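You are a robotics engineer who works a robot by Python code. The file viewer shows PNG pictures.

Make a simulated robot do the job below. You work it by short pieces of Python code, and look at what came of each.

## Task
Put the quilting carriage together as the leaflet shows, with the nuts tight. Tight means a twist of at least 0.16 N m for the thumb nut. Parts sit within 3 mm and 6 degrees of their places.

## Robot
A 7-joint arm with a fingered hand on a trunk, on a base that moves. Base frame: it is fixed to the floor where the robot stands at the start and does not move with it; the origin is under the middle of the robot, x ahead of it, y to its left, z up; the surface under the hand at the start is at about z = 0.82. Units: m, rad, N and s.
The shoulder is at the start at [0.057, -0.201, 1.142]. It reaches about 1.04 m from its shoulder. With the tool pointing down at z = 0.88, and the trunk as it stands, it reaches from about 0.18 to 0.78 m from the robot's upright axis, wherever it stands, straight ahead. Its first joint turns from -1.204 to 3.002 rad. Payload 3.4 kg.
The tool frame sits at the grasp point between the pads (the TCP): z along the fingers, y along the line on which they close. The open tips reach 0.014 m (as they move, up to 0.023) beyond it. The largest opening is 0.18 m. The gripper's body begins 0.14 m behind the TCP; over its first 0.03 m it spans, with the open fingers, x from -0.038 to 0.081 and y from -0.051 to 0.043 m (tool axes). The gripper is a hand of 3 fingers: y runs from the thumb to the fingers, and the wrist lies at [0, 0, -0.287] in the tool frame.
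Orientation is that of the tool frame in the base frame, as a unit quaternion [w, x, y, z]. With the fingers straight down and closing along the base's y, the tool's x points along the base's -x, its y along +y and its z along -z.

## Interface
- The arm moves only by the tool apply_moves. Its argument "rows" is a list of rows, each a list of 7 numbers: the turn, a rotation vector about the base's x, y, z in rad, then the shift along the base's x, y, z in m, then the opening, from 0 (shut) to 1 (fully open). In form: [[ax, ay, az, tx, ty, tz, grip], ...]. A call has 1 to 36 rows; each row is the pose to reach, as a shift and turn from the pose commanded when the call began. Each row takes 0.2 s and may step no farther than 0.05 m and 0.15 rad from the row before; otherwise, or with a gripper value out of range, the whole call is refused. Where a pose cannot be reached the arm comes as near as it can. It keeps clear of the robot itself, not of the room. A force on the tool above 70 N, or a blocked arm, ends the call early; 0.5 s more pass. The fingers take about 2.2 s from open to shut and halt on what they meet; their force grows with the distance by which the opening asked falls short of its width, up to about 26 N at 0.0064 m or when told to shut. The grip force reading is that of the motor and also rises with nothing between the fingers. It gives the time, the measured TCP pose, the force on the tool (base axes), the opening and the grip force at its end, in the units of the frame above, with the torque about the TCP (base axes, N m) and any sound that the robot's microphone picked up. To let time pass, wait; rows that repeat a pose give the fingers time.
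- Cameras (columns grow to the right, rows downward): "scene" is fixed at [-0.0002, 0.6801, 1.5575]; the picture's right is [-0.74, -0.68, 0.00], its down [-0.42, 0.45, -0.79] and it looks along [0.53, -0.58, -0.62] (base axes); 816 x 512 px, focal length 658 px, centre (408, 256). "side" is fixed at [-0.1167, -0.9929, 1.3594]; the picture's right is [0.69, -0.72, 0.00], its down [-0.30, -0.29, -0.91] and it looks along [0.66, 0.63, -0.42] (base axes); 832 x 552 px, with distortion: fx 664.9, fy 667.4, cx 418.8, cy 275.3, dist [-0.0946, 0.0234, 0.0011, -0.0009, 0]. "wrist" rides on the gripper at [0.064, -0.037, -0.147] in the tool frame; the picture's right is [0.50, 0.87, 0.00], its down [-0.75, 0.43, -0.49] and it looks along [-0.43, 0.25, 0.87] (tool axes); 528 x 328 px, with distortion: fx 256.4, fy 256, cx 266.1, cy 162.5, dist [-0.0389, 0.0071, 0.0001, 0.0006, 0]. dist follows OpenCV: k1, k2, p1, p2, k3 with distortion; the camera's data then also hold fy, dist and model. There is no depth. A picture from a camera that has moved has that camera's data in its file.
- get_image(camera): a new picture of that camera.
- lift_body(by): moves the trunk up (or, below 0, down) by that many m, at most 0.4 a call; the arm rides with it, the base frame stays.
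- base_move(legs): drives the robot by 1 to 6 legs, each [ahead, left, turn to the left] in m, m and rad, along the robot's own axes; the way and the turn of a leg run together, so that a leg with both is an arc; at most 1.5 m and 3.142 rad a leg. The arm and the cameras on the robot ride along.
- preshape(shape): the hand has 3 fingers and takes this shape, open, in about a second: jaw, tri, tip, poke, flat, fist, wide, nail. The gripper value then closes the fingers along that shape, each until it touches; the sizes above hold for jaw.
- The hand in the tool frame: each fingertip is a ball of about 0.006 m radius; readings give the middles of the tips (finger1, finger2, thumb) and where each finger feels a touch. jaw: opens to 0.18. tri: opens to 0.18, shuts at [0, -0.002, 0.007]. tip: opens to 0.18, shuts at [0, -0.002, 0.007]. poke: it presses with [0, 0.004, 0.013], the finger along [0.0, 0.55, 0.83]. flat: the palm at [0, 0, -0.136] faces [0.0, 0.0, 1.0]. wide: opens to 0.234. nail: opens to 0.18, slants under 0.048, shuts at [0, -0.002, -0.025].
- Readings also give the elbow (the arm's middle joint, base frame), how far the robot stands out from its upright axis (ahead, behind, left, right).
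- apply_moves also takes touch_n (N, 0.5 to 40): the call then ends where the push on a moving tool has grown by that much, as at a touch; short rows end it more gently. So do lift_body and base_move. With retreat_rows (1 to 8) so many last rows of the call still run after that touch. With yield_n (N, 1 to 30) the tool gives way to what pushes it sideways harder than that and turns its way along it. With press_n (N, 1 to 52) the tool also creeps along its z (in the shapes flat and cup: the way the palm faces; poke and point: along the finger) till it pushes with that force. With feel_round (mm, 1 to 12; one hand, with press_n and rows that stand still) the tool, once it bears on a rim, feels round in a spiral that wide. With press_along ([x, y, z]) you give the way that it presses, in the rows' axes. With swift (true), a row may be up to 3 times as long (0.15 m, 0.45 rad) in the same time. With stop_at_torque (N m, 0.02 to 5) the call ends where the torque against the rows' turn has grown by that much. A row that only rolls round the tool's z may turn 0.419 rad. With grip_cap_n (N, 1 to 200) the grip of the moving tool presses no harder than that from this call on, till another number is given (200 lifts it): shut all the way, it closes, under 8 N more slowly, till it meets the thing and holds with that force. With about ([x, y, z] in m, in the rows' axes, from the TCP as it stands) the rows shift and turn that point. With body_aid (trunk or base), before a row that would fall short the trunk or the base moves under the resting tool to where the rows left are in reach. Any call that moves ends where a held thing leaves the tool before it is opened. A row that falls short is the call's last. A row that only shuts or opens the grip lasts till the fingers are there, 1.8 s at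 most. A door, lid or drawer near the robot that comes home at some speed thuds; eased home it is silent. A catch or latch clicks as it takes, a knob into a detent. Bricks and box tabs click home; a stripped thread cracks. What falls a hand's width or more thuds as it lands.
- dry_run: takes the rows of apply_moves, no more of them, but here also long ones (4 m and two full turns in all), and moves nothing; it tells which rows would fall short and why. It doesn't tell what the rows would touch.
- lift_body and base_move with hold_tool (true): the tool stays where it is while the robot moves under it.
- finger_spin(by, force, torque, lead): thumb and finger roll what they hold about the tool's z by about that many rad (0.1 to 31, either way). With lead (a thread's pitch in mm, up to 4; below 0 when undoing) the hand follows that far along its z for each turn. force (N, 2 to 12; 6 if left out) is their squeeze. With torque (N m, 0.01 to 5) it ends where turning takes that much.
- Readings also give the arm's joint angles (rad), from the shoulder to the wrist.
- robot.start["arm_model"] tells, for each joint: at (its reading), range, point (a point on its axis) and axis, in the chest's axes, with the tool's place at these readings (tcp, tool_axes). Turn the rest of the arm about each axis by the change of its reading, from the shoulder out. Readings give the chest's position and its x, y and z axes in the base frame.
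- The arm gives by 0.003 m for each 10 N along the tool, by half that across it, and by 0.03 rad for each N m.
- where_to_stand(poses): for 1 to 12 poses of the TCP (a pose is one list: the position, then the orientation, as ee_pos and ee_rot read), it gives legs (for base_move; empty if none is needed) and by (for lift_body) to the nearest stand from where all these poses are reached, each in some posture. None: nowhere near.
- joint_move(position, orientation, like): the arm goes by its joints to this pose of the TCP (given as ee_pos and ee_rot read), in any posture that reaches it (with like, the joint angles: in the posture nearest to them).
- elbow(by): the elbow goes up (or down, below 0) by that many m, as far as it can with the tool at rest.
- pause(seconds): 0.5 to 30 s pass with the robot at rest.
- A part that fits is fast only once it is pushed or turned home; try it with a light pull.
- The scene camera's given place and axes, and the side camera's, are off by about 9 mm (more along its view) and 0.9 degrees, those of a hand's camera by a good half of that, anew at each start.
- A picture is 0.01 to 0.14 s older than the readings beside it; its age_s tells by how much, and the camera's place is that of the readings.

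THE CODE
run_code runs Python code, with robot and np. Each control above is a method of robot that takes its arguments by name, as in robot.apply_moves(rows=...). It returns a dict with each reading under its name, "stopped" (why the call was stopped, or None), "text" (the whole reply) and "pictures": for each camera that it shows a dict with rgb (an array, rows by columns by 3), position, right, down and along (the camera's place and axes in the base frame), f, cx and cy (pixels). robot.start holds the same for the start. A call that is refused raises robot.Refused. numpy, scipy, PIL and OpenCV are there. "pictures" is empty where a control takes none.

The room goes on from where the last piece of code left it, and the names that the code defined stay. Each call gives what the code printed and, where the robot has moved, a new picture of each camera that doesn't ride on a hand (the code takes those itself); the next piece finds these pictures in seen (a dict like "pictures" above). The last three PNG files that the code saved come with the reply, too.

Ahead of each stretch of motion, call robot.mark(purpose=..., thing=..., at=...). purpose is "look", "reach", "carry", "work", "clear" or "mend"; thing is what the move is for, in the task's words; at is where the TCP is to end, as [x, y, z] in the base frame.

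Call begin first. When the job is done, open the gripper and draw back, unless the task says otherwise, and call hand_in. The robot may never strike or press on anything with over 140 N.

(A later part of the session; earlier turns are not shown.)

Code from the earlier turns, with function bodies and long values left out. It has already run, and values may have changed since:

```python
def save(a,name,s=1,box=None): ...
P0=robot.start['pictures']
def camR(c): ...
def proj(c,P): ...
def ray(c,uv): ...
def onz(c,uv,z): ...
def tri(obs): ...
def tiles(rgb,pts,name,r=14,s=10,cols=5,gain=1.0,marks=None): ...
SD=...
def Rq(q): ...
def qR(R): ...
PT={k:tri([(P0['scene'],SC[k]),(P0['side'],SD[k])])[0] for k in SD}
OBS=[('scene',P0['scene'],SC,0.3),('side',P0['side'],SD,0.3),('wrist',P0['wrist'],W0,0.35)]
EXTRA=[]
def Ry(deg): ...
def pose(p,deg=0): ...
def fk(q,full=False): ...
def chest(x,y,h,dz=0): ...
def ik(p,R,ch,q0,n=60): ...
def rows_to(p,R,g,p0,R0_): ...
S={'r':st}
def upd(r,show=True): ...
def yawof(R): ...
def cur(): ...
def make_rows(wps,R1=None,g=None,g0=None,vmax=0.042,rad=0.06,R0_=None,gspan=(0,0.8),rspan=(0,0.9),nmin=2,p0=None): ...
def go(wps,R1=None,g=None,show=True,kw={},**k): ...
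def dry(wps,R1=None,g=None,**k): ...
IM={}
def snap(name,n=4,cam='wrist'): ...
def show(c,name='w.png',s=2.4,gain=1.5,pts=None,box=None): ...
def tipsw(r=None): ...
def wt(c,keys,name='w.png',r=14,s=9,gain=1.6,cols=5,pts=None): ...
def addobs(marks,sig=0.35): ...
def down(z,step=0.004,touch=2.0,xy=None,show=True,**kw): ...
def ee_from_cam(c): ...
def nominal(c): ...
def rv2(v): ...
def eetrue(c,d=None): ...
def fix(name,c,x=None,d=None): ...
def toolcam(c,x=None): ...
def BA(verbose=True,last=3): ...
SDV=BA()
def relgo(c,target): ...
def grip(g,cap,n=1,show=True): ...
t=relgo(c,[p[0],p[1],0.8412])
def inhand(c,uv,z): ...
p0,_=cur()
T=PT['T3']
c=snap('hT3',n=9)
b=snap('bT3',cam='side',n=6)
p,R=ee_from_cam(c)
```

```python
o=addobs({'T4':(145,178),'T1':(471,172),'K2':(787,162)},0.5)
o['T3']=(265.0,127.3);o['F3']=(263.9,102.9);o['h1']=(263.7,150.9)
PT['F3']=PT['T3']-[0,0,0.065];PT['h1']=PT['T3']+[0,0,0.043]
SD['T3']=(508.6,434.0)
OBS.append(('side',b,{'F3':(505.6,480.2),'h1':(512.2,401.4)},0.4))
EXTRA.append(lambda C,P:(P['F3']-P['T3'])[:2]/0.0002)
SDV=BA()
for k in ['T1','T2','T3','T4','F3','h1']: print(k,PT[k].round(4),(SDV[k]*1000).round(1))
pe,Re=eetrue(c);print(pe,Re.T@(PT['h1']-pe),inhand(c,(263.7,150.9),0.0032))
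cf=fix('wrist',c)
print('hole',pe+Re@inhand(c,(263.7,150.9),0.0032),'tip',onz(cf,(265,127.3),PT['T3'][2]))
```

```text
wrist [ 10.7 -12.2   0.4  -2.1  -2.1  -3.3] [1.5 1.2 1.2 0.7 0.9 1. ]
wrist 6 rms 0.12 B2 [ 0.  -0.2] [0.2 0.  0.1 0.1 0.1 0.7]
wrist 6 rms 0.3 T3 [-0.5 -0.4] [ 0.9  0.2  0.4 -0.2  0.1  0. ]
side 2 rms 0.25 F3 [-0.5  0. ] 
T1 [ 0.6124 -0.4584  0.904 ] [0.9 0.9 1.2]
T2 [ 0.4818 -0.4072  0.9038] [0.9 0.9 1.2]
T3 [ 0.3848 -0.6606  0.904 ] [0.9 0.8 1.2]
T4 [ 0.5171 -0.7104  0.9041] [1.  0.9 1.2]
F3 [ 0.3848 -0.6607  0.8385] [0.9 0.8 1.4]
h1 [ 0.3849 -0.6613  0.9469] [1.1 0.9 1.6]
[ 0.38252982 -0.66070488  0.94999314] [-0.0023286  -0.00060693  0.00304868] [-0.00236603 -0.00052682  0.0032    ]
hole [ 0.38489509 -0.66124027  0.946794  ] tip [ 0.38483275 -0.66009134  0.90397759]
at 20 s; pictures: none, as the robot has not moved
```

```python
def lower(z,dxy=(0,0),touch=3.0,step=0.005,show=True,**kw):
    p,_=cur();n=max(1,int(np.ceil(abs(p[2]-z)/step)));dz=z-p[2]
    rows=[[0,0,0,float(dxy[0]*min(1,i/2)),float(dxy[1]*min(1,i/2)),float(dz*i/n),S['g']] for i in range(1,n+1)]
    return upd(robot.apply_moves(rows=rows,touch_n=touch,**kw),show)
lower(0.850,(-0.0001,0.001))
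c=snap('iT3');b=snap('b',cam='side')
show(c,'w.png',s=8,gain=2.5,box=(205,90,325,195));show(b,'s.png',s=7,gain=1.6,box=(450,380,570,510))
```

```text
t 21.9 p [ 0.3837 -0.657   0.9192] yaw -0.0 tilt [ 0. -6.] F [0.8, 0.3, 0.2] M [-0.02, -0.02, -0.03] open 0.0171 gf 8.4 stopped stopped in row 8: the force on the tool changed by as much as was asked; the commanded pose now lies on the row's line, as far along as the tool got
    fingertips: [[0.0112, 0.0059, 0.0068], [-0.0131, 0.0077, 0.0059], [0.0001, -0.0143, 0.007]]
    touch: [[0.0079, 0.0038, 0.007], [-0.0094, 0.0049, 0.0065], [0.0, -0.0098, 0.0073]]
    joint angles: [1.826, 1.703, -1.489, 1.431, -1.627, 1.773, 1.29]
    joints allow a turn about the tool's z of: [1.745, -4.189]
    stopped in row 8: the force on the tool changed by as much as was asked; the commanded pose now lies on the row's line, as far along as the tool got
at 22 s; pictures: scene, side, w.png, s.png
```

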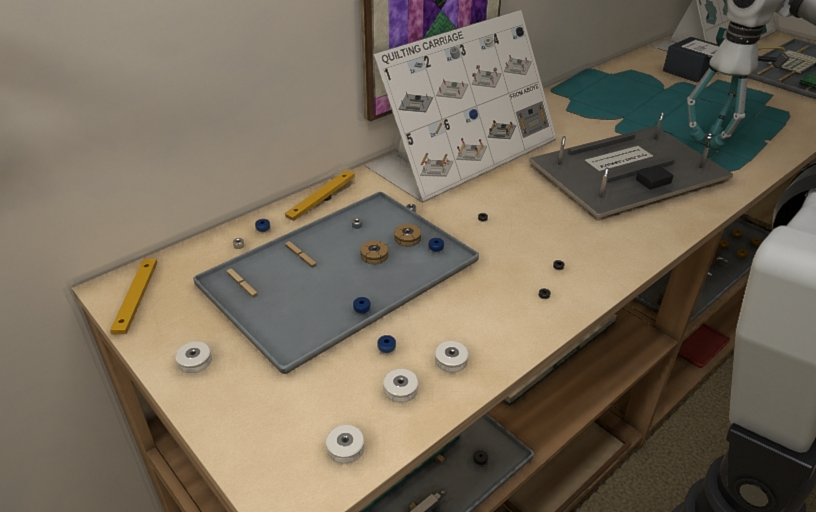

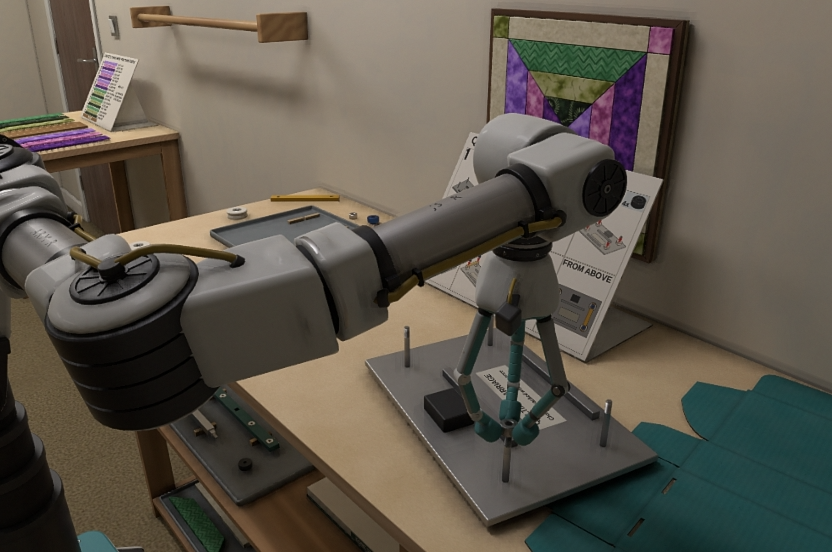

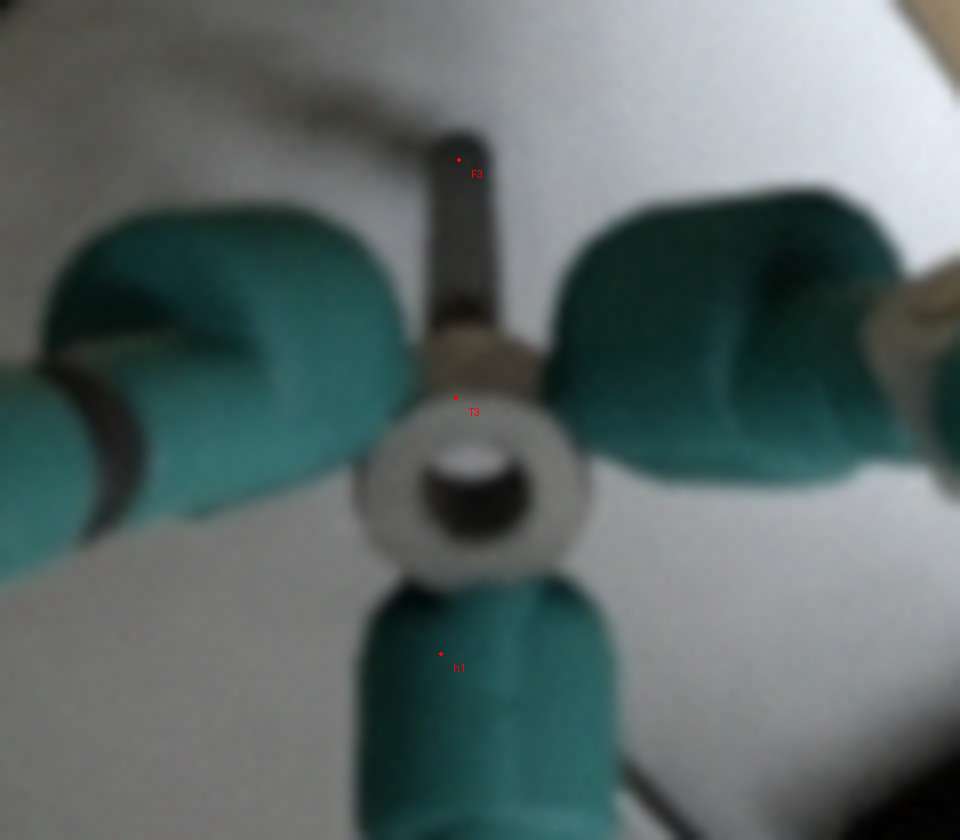

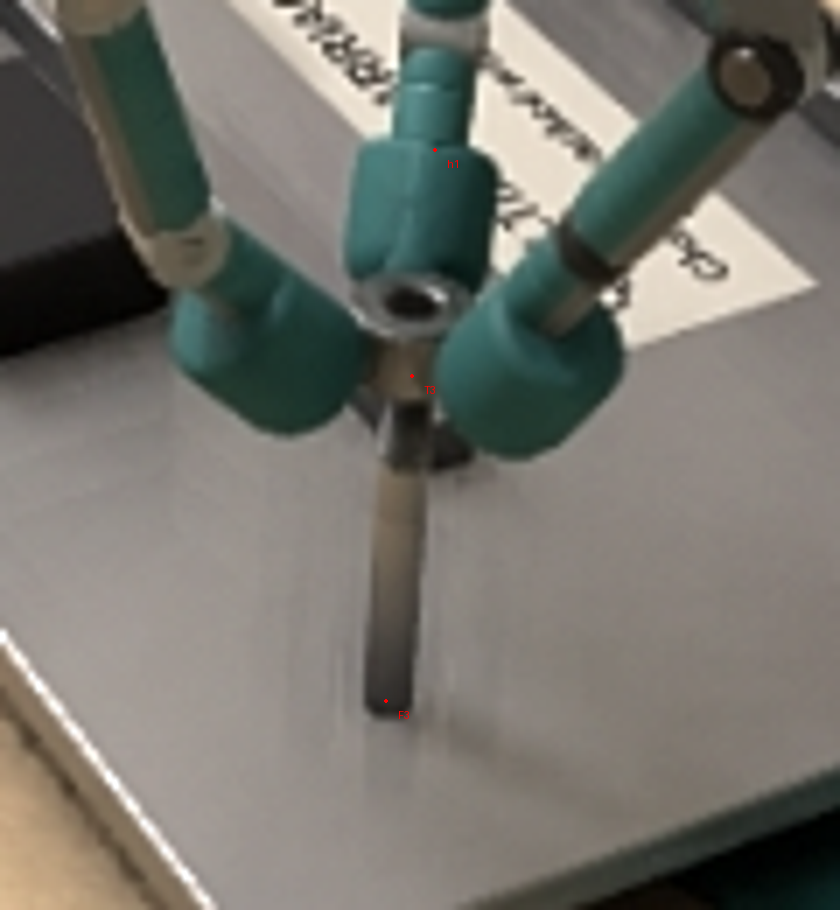

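```python
OBS.append(('wrist',c,{'F3':(262.55,110.1)},0.4));SDV=BA(last=1)
pe,Re=eetrue(c);print(pe,ee_from_cam(c)[0],c['ee'][0],Re[:,2])
hh=inhand(c,(264.5,151.5),0.0032);print(hh,'hole',pe+Re@(hh+[0,0,0.012]),'stud',PT['T3'],onz(fix('wrist',c),(262.55,110.1),PT['F3'][2]))
print(proj(fix('side',b),[pe+Re@hh,pe+Re@(hh+[0,0,0.012])]),np.array([412,301])/7+[450,380])
```

```text
wrist [ 10.7 -12.2   0.4  -2.1  -2.1  -3.3] [1.5 1.2 1.2 0.7 0.8 1. ]
wrist 1 rms 0.03 F3 [-0. -0.] [-0. -0. -0.  0. -0. -0.]
[ 0.38397823 -0.65776058  0.91928267] [ 0.38424782 -0.65842245  0.91937864] [ 0.3837 -0.657   0.9192] [-0.00038247 -0.00536454 -0.99998554]
[-0.00248495  0.00015859  0.0032    ] hole [ 0.38645728 -0.65768223  0.90408108] stud [ 0.38474446 -0.66054146  0.90397777] [ 0.38480472 -0.66063529  0.8385364 ]
[[508.38676163 422.95433239]
 [507.70934462 431.89013204]] [508.85714286 423.        ]
at 22 s; pictures: none, as the robot has not moved
```

```python
def slide(dxy,press=2.0,n=3,hold=4,**kw):
    rows=[[0,0,0,float(dxy[0]*min(1,i/n)),float(dxy[1]*min(1,i/n)),0,S['g']] for i in range(1,n+hold+1)]
    return upd(robot.apply_moves(rows=rows,press_n=press,**kw))
slide((-0.0017,-0.0029))
c=snap('iT3');b=snap('b',cam='side')
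show(c,'w.png',s=8,gain=2.5,box=(205,90,325,195));show(b,'s.png',s=7,gain=1.6,box=(450,380,570,510))
```

```text
t 23.7 p [ 0.3813 -0.6608  0.9163] yaw -0.0 tilt [ 0. -6.] F [0.6, 0.2, -0.5] M [0.02, -0.02, 0.0] open 0.0185 gf 7.4 stopped None
    mean force: [0.31, 0.27, -0.05]
    fingertips: [[0.0112, 0.0059, 0.0068], [-0.0131, 0.0077, 0.0059], [0.0002, -0.0142, 0.0058]]
    touch: [[0.0069, 0.0047, 0.0066], [-0.0102, 0.0052, 0.0066], [-0.0004, -0.0106, 0.0068]]
    joint angles: [1.82, 1.71, -1.492, 1.429, -1.627, 1.763, 1.283]
    joints allow a turn about the tool's z of: [1.745, -4.189]
at 24 s; pictures: scene, side, w.png, s.png
```

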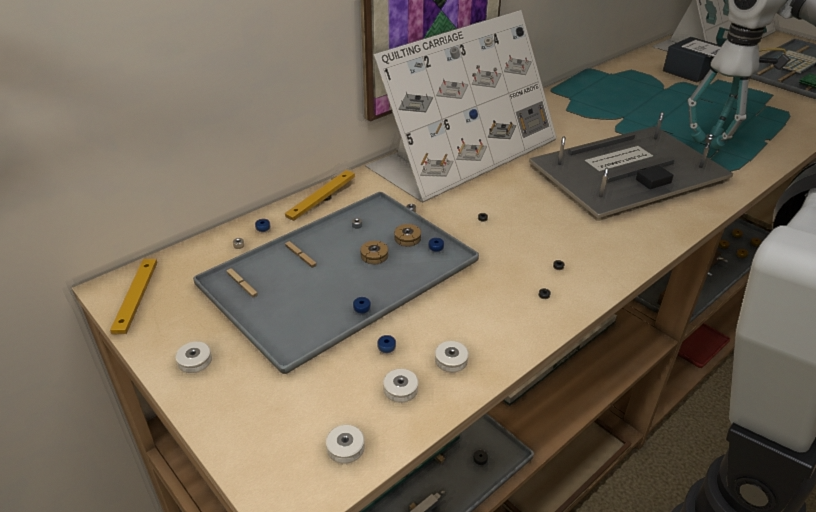

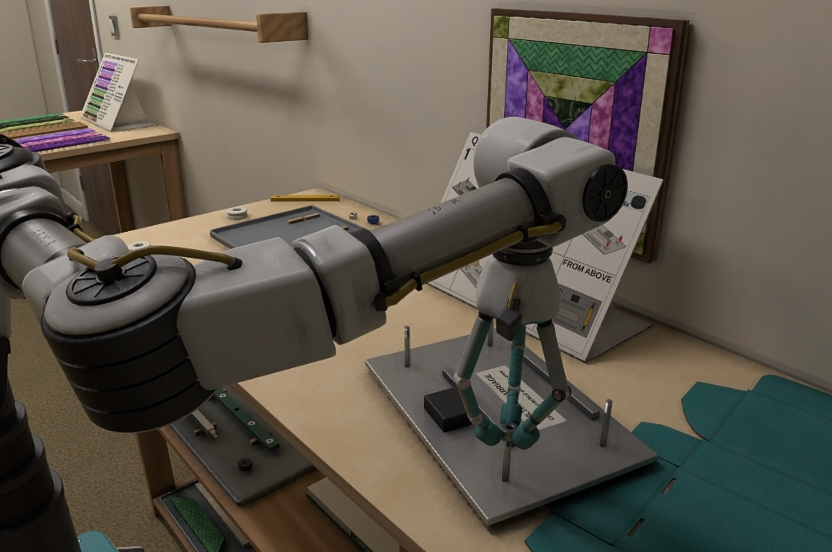

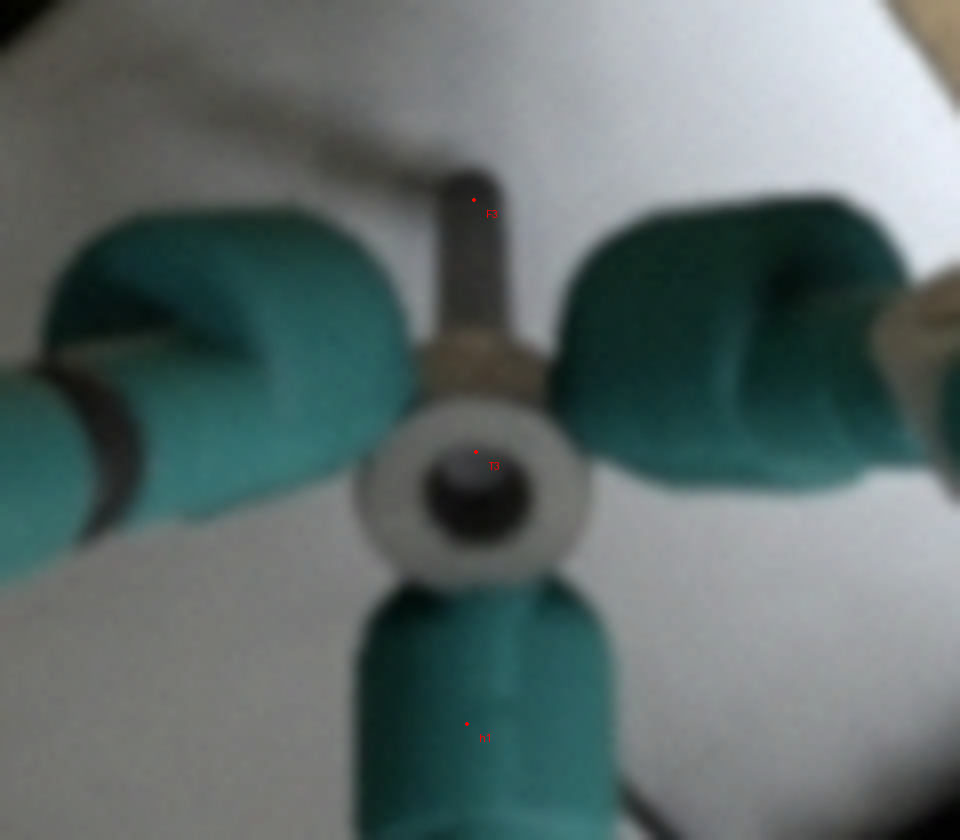

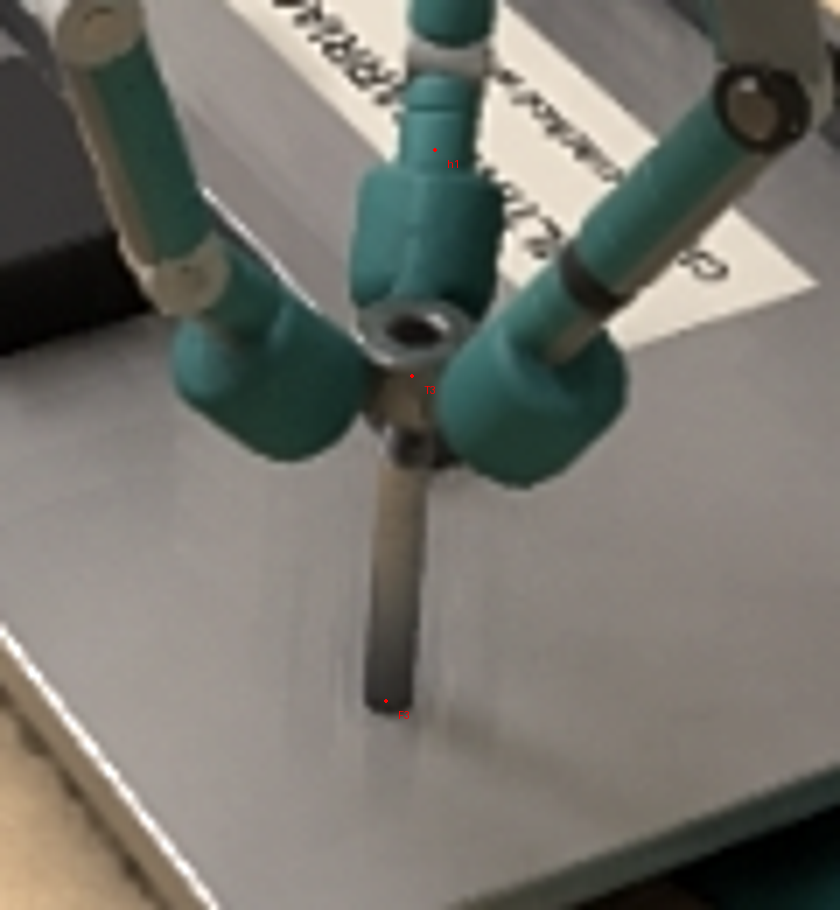

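```python
lower(0.850,(0.0003,0),touch=4)
c=snap('iT3');b=snap('b',cam='side')
show(c,'w.png',s=8,gain=2.5,box=(205,90,325,195));show(b,'s.png',s=7,gain=1.6,box=(450,390,570,520))
```

```text
t 27.3 p [ 0.3826 -0.661   0.854 ] yaw -0.0 tilt [ 0. -6.] F [-0.3, 0.6, 2.4] M [0.01, -0.04, -0.02] open 0.0185 gf 7.6 stopped stopped in row 14: the force on the tool changed by as much as was asked; the commanded pose now lies on the row's line, as far along as the tool got
    fingertips: [[0.0112, 0.0059, 0.0068], [-0.012, 0.0075, 0.0064], [0.0, -0.0146, 0.0074]]
    touch: [[0.0066, 0.0043, 0.0073], [-0.0094, 0.0047, 0.0062], [0.0006, -0.0098, 0.0073]]
    joint angles: [1.724, 1.724, -1.58, 1.442, -1.587, 1.585, 1.286]
    joints allow a turn about the tool's z of: [1.745, -4.189]
    stopped in row 14: the force on the tool changed by as much as was asked; the commanded pose now lies on the row's line, as far along as the tool got
at 27 s; pictures: scene, side, w.png, s.png
```

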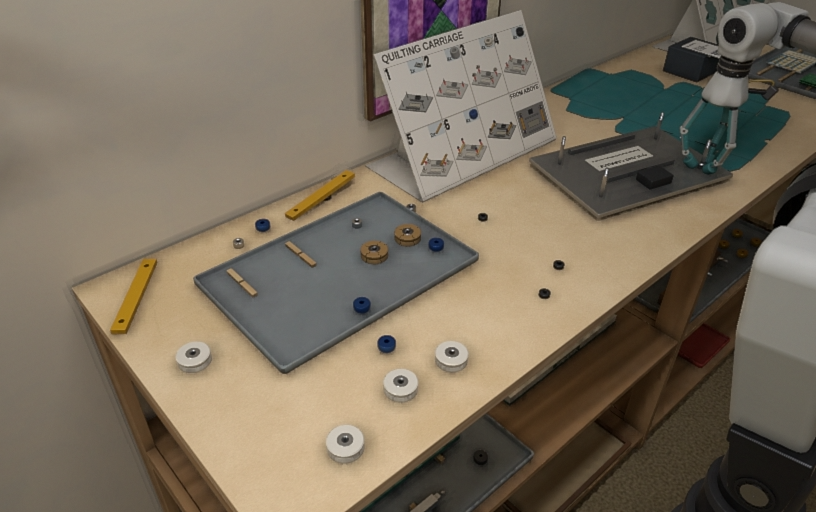

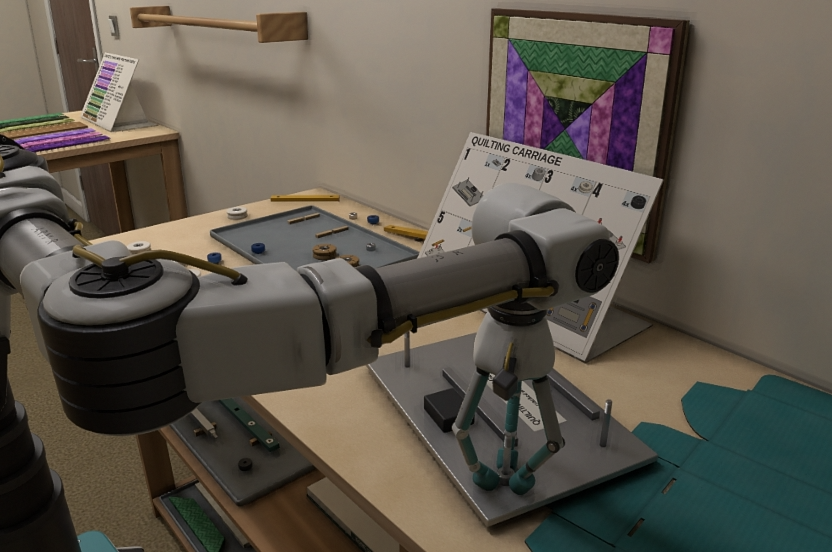

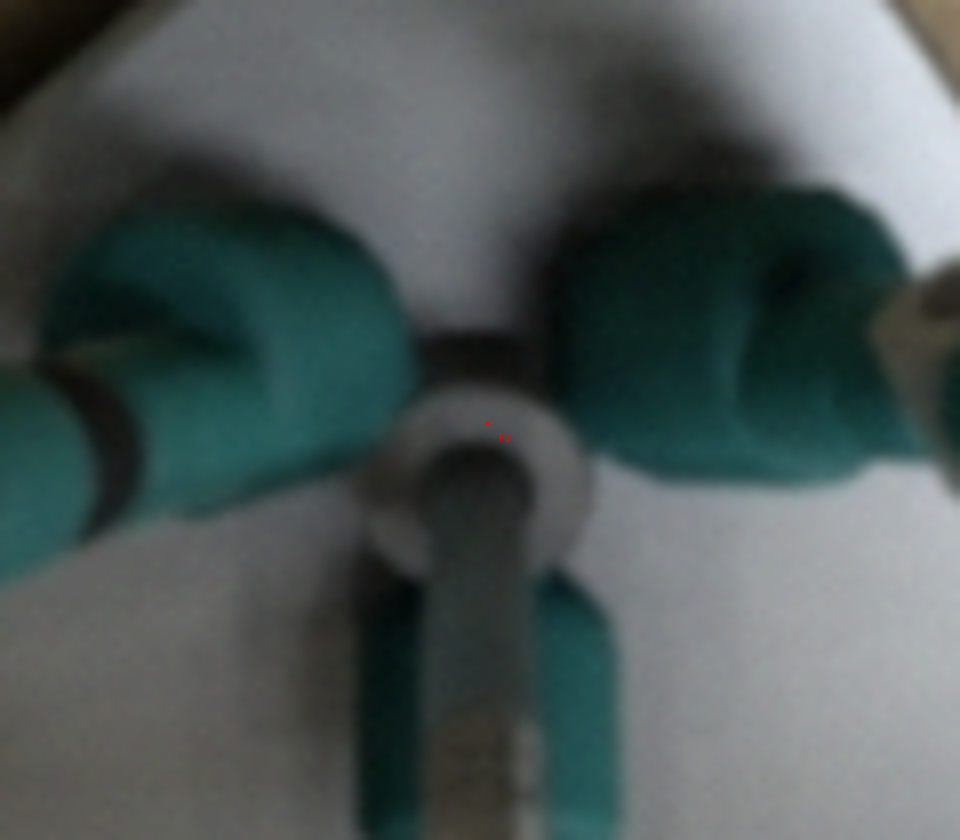

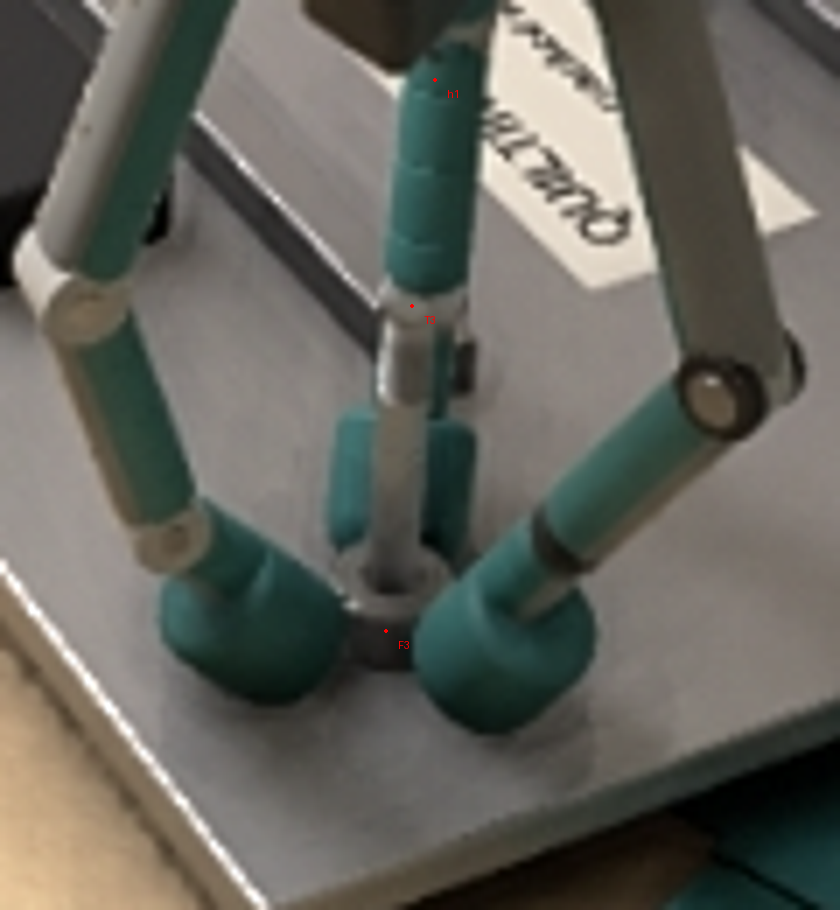

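```python
def mark(purpose,thing,at): robot.mark(purpose=purpose,thing=thing,at=[float(x) for x in at])
def release(thing,g,z,show=False):
    p,_=cur();mark('clear',thing,[p[0],p[1],z])
    rows,_,_=make_rows([[p[0],p[1],z]],g=g,g0=g,vmax=0.03,nmin=3)
    r=robot.apply_moves(rows=[[0,0,0,0,0,0,g]]+rows);S['g']=g;return upd(r,show)
for k in ['h1']: pass
release('steel spacer',0.19,0.935,True)
c=snap('rT3');
p=PT['S2'];p0,_=cur()
wp=[p0+[0.02,0.05,0.035],[0.62,-0.2,0.96],[p[0],p[1],0.92],[p[0],p[1],0.872]]
dry(wp,Ry(-20),rad=0.08,vmax=0.046);dry([[p[0],p[1],0.84]],Ry(-20))
show(c)
```

```text
t 29.9 p [ 0.3826 -0.6618  0.9343] yaw -0.0 tilt [ 0. -6.] F [0.4, -1.1, 0.0] M [0.0, -0.03, -0.01] open 0.0341 gf 0.1 stopped None
    fingertips: [[0.0196, 0.0122, 0.0071], [-0.0206, 0.012, 0.0069], [0.0005, -0.0229, 0.0076]]
    joint angles: [1.766, 1.7, -1.398, 1.419, -1.627, 1.805, 1.279]
    joints allow a turn about the tool's z of: [1.745, -4.189]
21 every row is in reach
22 every row is in reach
at 30 s; pictures: scene, side, w.png
```

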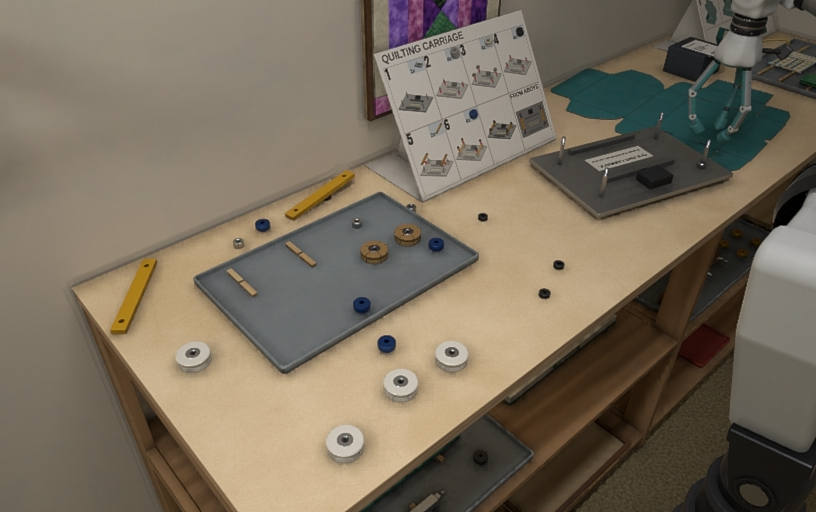

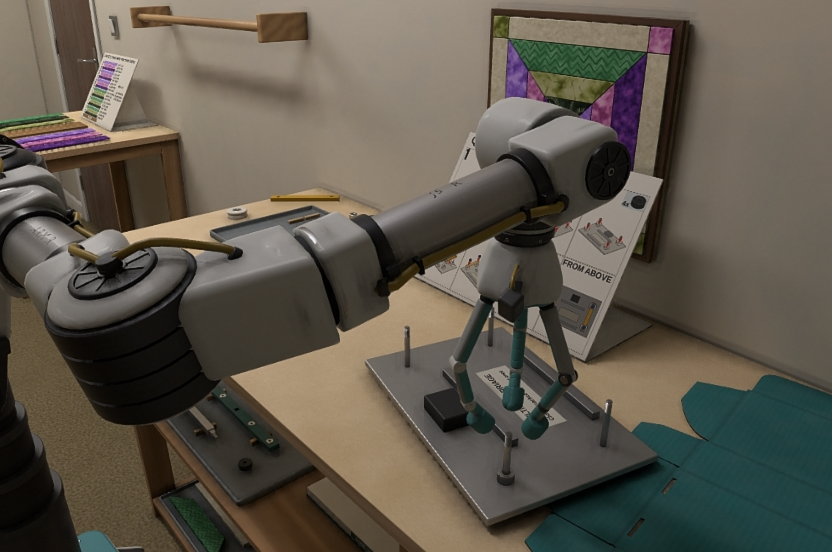

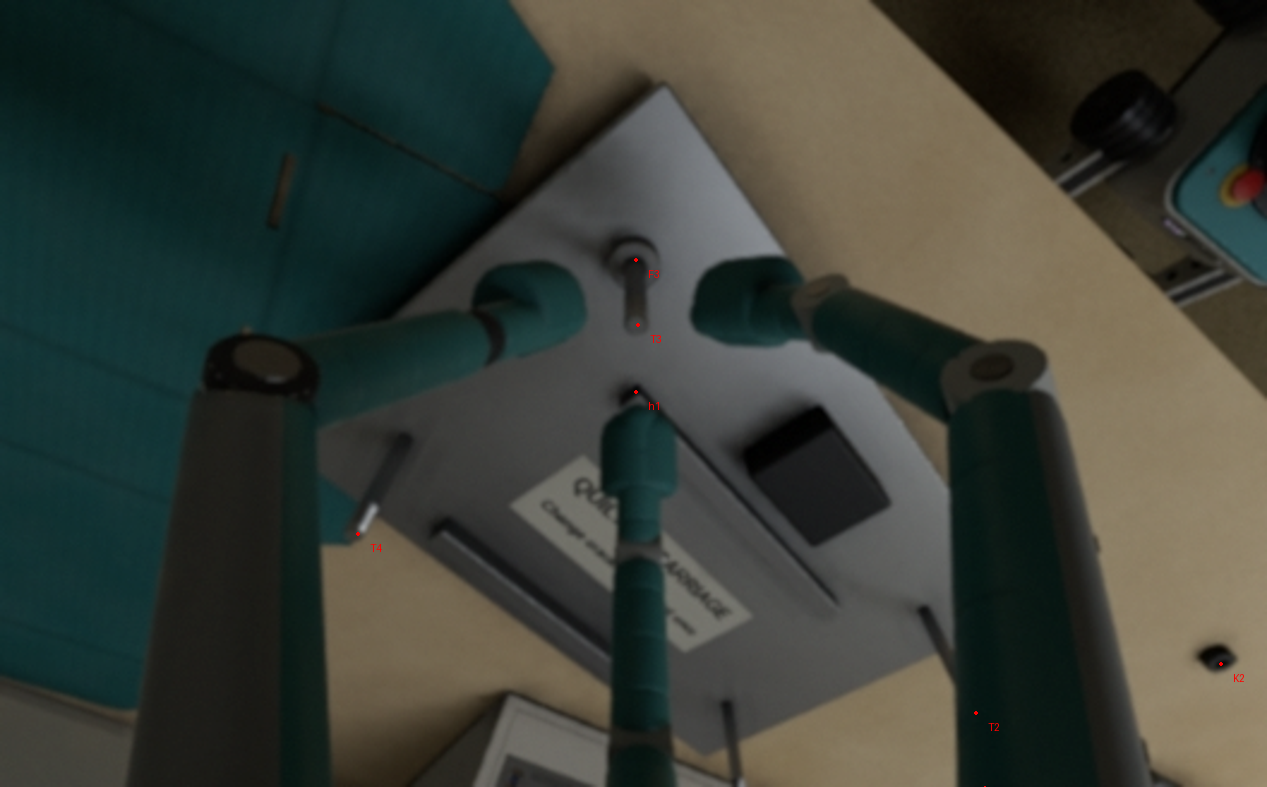

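```python
mark('reach','steel spacer',[p[0],p[1],0.841])
go(wp,Ry(-20),rad=0.08,vmax=0.046)
c=snap('hS2',n=6);show(c)
wt(c,['S2','S1','B1','B2','Y1b','Y1a','N4','S4'],name='t.png',r=18,s=7,cols=4)
```

```text
t 34.9 p [ 0.7778 -0.0094  0.8694] yaw -20.0 tilt [-1.6  2.3] F [0.4, -0.4, 0.1] M [0.04, 0.02, 0.0] open 0.0341 gf 0.0 stopped None
    fingertips: [[0.0196, 0.0122, 0.0071], [-0.0206, 0.012, 0.0069], [0.0005, -0.0229, 0.0076]]
    joint angles: [1.721, -0.112, -1.587, 0.129, -1.548, 1.592, 2.162]
    joints allow a turn about the tool's z of: [0.873, -5.061]
at 35 s; pictures: scene, side, w.png, t.png
```

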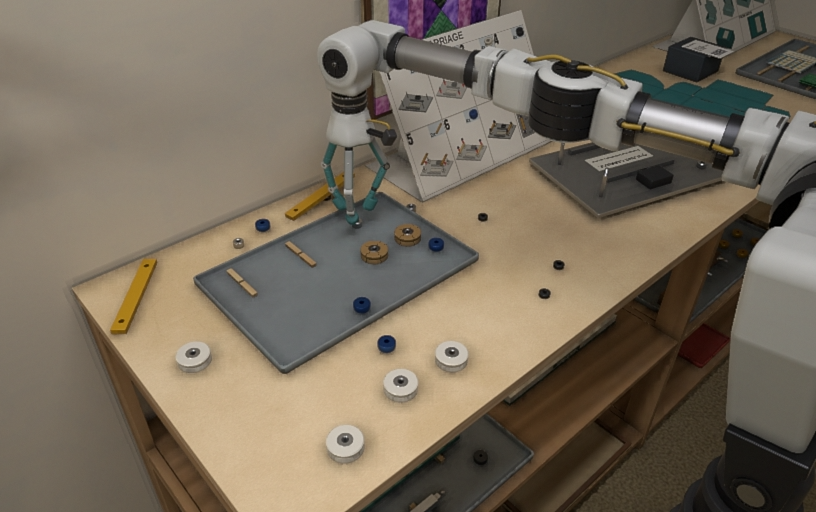

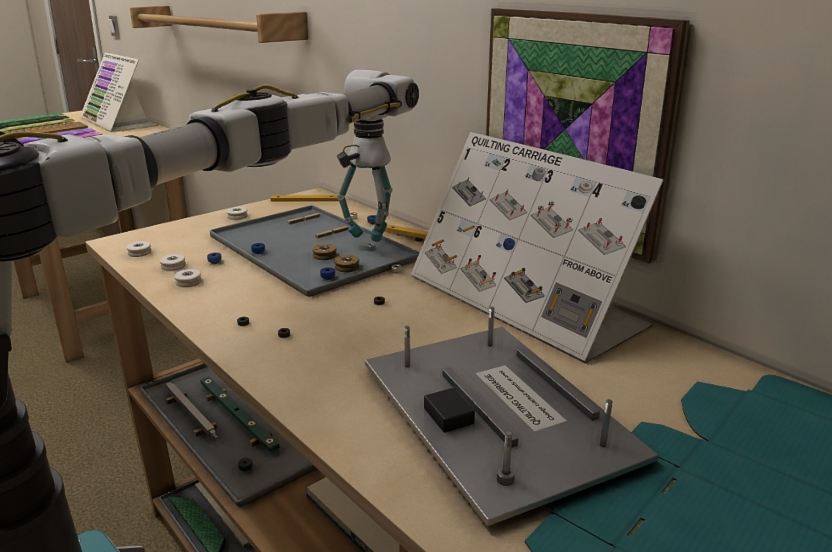

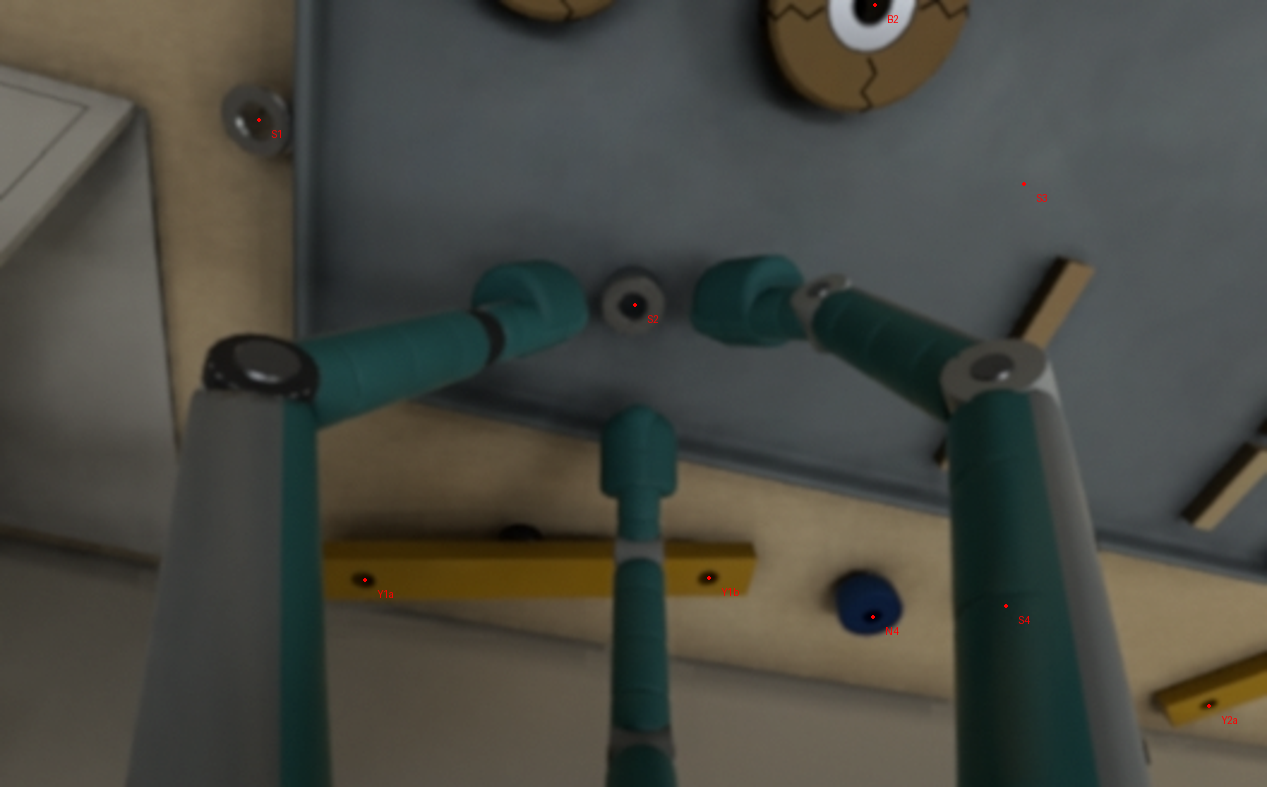

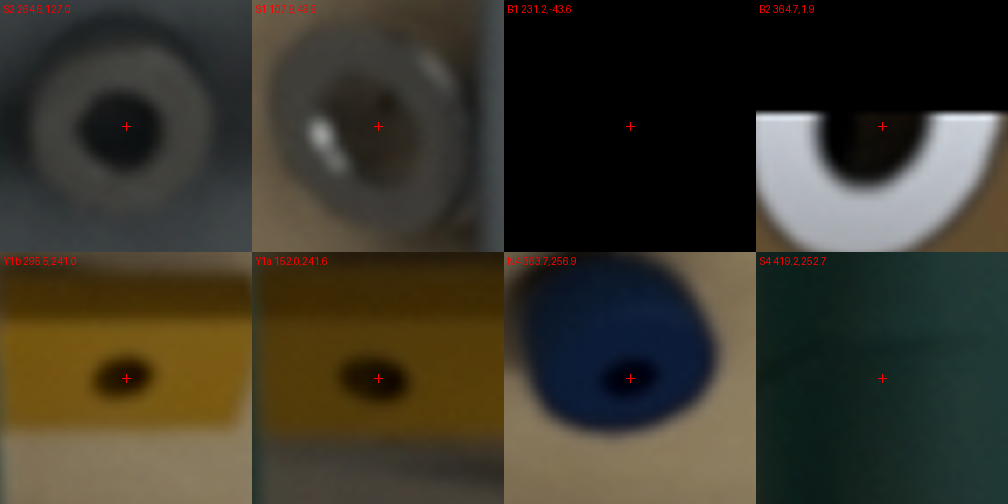

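```python
addobs({'S2':(121,128),'S1':(368,131),'Y1b':(123,377),'Y1a':(374,379),'N4':(629,378)})
SDV=BA(last=1);cf=fix('wrist',c)
print('S1',PT['S1'],'tray edge',onz(cf,np.array([(296,20),(294,120),(294,300)])/2.4,0.835).round(4),'leaf',onz(cf,np.array([(135,102),(147,115),(178,440)])/2.4,0.822).round(4))
print('wall',onz(cf,np.array([(5,527),(155,560),(700,672),(940,705),(1200,738)])/2.4,0.8215).round(4),'K4 edge',onz(cf,np.array([(520,524),(499,537),(541,537)])/2.4,0.8215).round(4))
p=PT['S2'];t=relgo(c,[p[0],p[1],0.8410]);print(p,t)
go([[t[0],t[1],0.857],t],vmax=0.01,nmin=5,rad=0.006)
grip(0,14)
c=snap('gS2');show(c,s=5,pts={f't{i}':p for i,p in enumerate(tipsw())},box=(170,80,370,240),gain=1.8)
```

```text
wrist [ 10.9 -12.   -0.1  -2.   -2.4  -3.3] [1.5 1.2 1.1 0.6 0.8 1. ]
wrist 5 rms 0.09 S1 [ 0.1 -0.1] [ 0.2 -0.1 -0.4 -0.1  0.2 -0.1]
S1 [ 0.73897571 -0.12583286  0.83321712] tray edge [[ 0.7116 -0.1118  0.835 ]
 [ 0.7366 -0.1142  0.835 ]
 [ 0.7916 -0.119   0.835 ]] leaf [[ 0.7415 -0.1671  0.822 ]
 [ 0.7447 -0.1643  0.822 ]
 [ 0.8661 -0.177   0.822 ]]
wall [[ 0.9286 -0.2634  0.8215]
 [ 0.9371 -0.201   0.8215]
 [ 0.9717  0.0576  0.8215]
 [ 0.9806  0.1943  0.8215]
 [ 0.9913  0.3678  0.8215]] K4 edge [[ 0.8865 -0.0408  0.8215]
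 [ 0.8955 -0.0491  0.8215]
 [ 0.8924 -0.0313  0.8215]]
[ 0.77375762 -0.01193117  0.83814884] [ 0.77429975 -0.01139035  0.84044121]
t 37.5 p [ 0.7696 -0.0135  0.8425] yaw -20.0 tilt [-2.   0.3] F [0.2, 0.2, 1.0] M [0.04, -0.03, 0.01] open 0.0341 gf 0.1 stopped None
    fingertips: [[0.0196, 0.0122, 0.0071], [-0.0206, 0.012, 0.0069], [0.0005, -0.0229, 0.0076]]
    joint angles: [1.686, -0.014, -1.592, 0.33, -1.555, 1.553, 2.265]
    joints allow a turn about the tool's z of: [0.698, -5.236]
t 39.0 p [ 0.7695 -0.0134  0.8425] yaw -20.0 tilt [-2.   0.3] F [-0.8, -1.1, -0.5] M [-0.04, 0.01, 0.02] open 0.0159 gf 14.1 stopped None
    mean force: [-0.09, -0.1, 0.04]
    fingertips: [[0.0123, 0.006, 0.0069], [-0.0135, 0.0071, 0.0069], [-0.0004, -0.0127, 0.0059]]
    touch: [[0.0082, 0.005, 0.0071], [-0.0096, 0.0059, 0.0077], [0.0003, -0.0088, 0.0065]]
    joint angles: [1.686, -0.014, -1.592, 0.328, -1.555, 1.553, 2.265]
    joints allow a turn about the tool's z of: [0.698, -5.236]
at 39 s; pictures: scene, side, w.png
```

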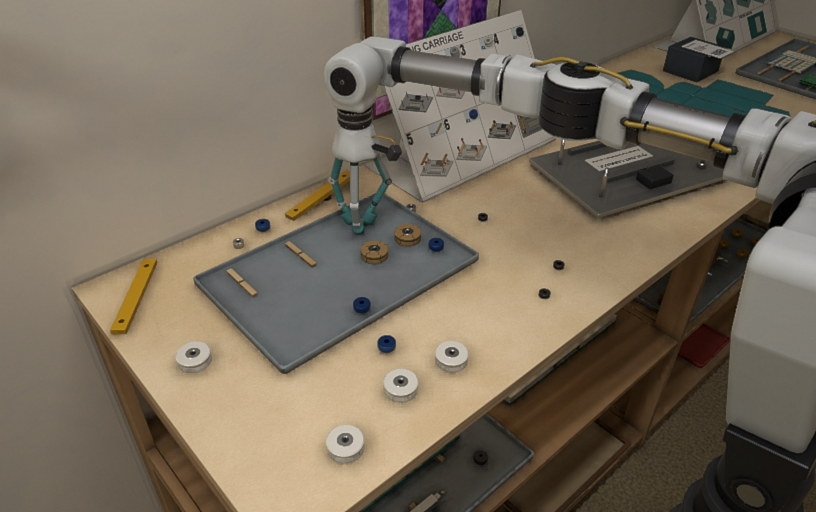

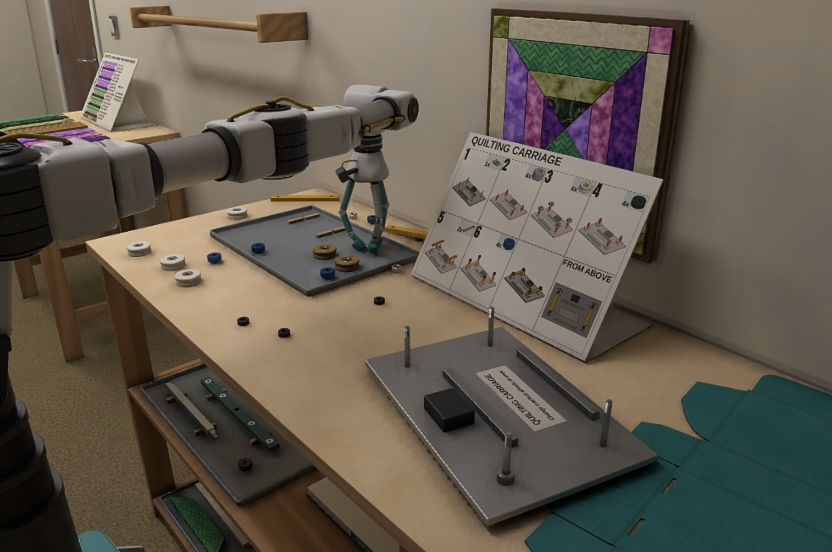

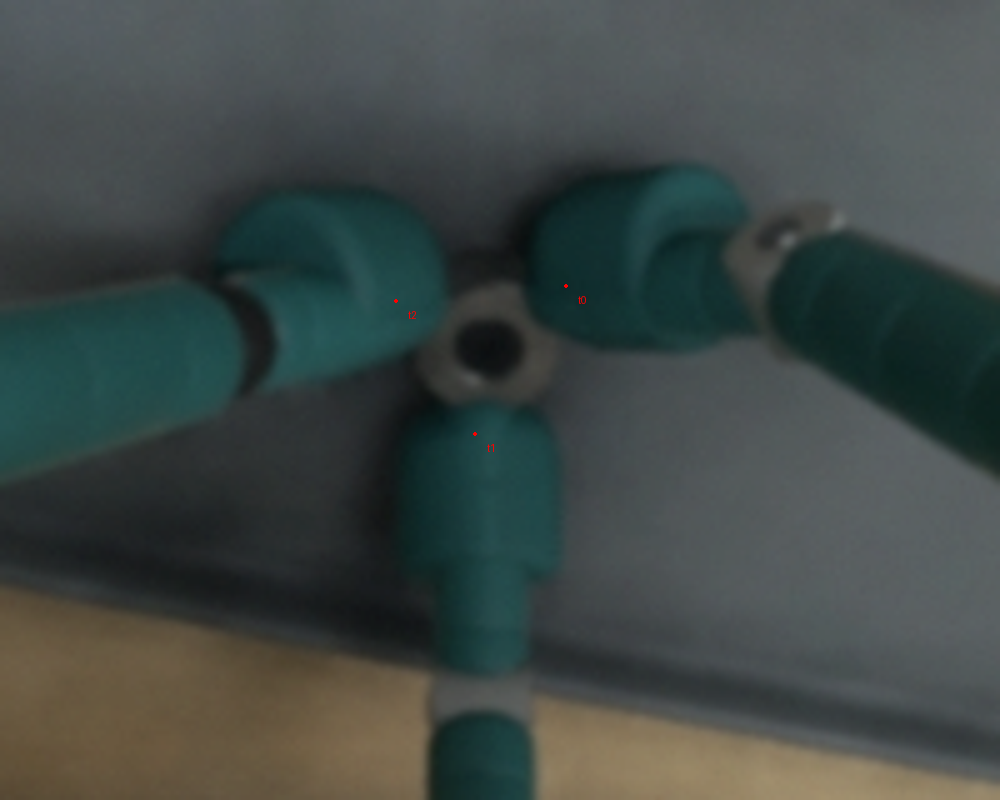

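```python
S['cmd']=np.array([0.7697,-0.0139,0.8430])
for k in '124':
    PT['F'+k]=PT['T'+k]-[0,0,0.0655]
wt(IM['rT3'],['T3','T4','F1','F2','F4','K2'],name='t.png',r=14,s=9,cols=6,gain=2.5);wA=S['wt']
P0['side']['cam']='side';P0['scene']['cam']='scene'
wt(P0['side'],['F1','F2','F3','F4'],name='t2.png',r=10,s=12,cols=4,gain=1.8);wB=S['wt']
wt(P0['scene'],['F1','F2','F3','F4'],name='t3.png',r=10,s=12,cols=4,gain=1.8);wC=S['wt']
```

```text
at 39 s; pictures: t.png, t2.png, t3.png
```

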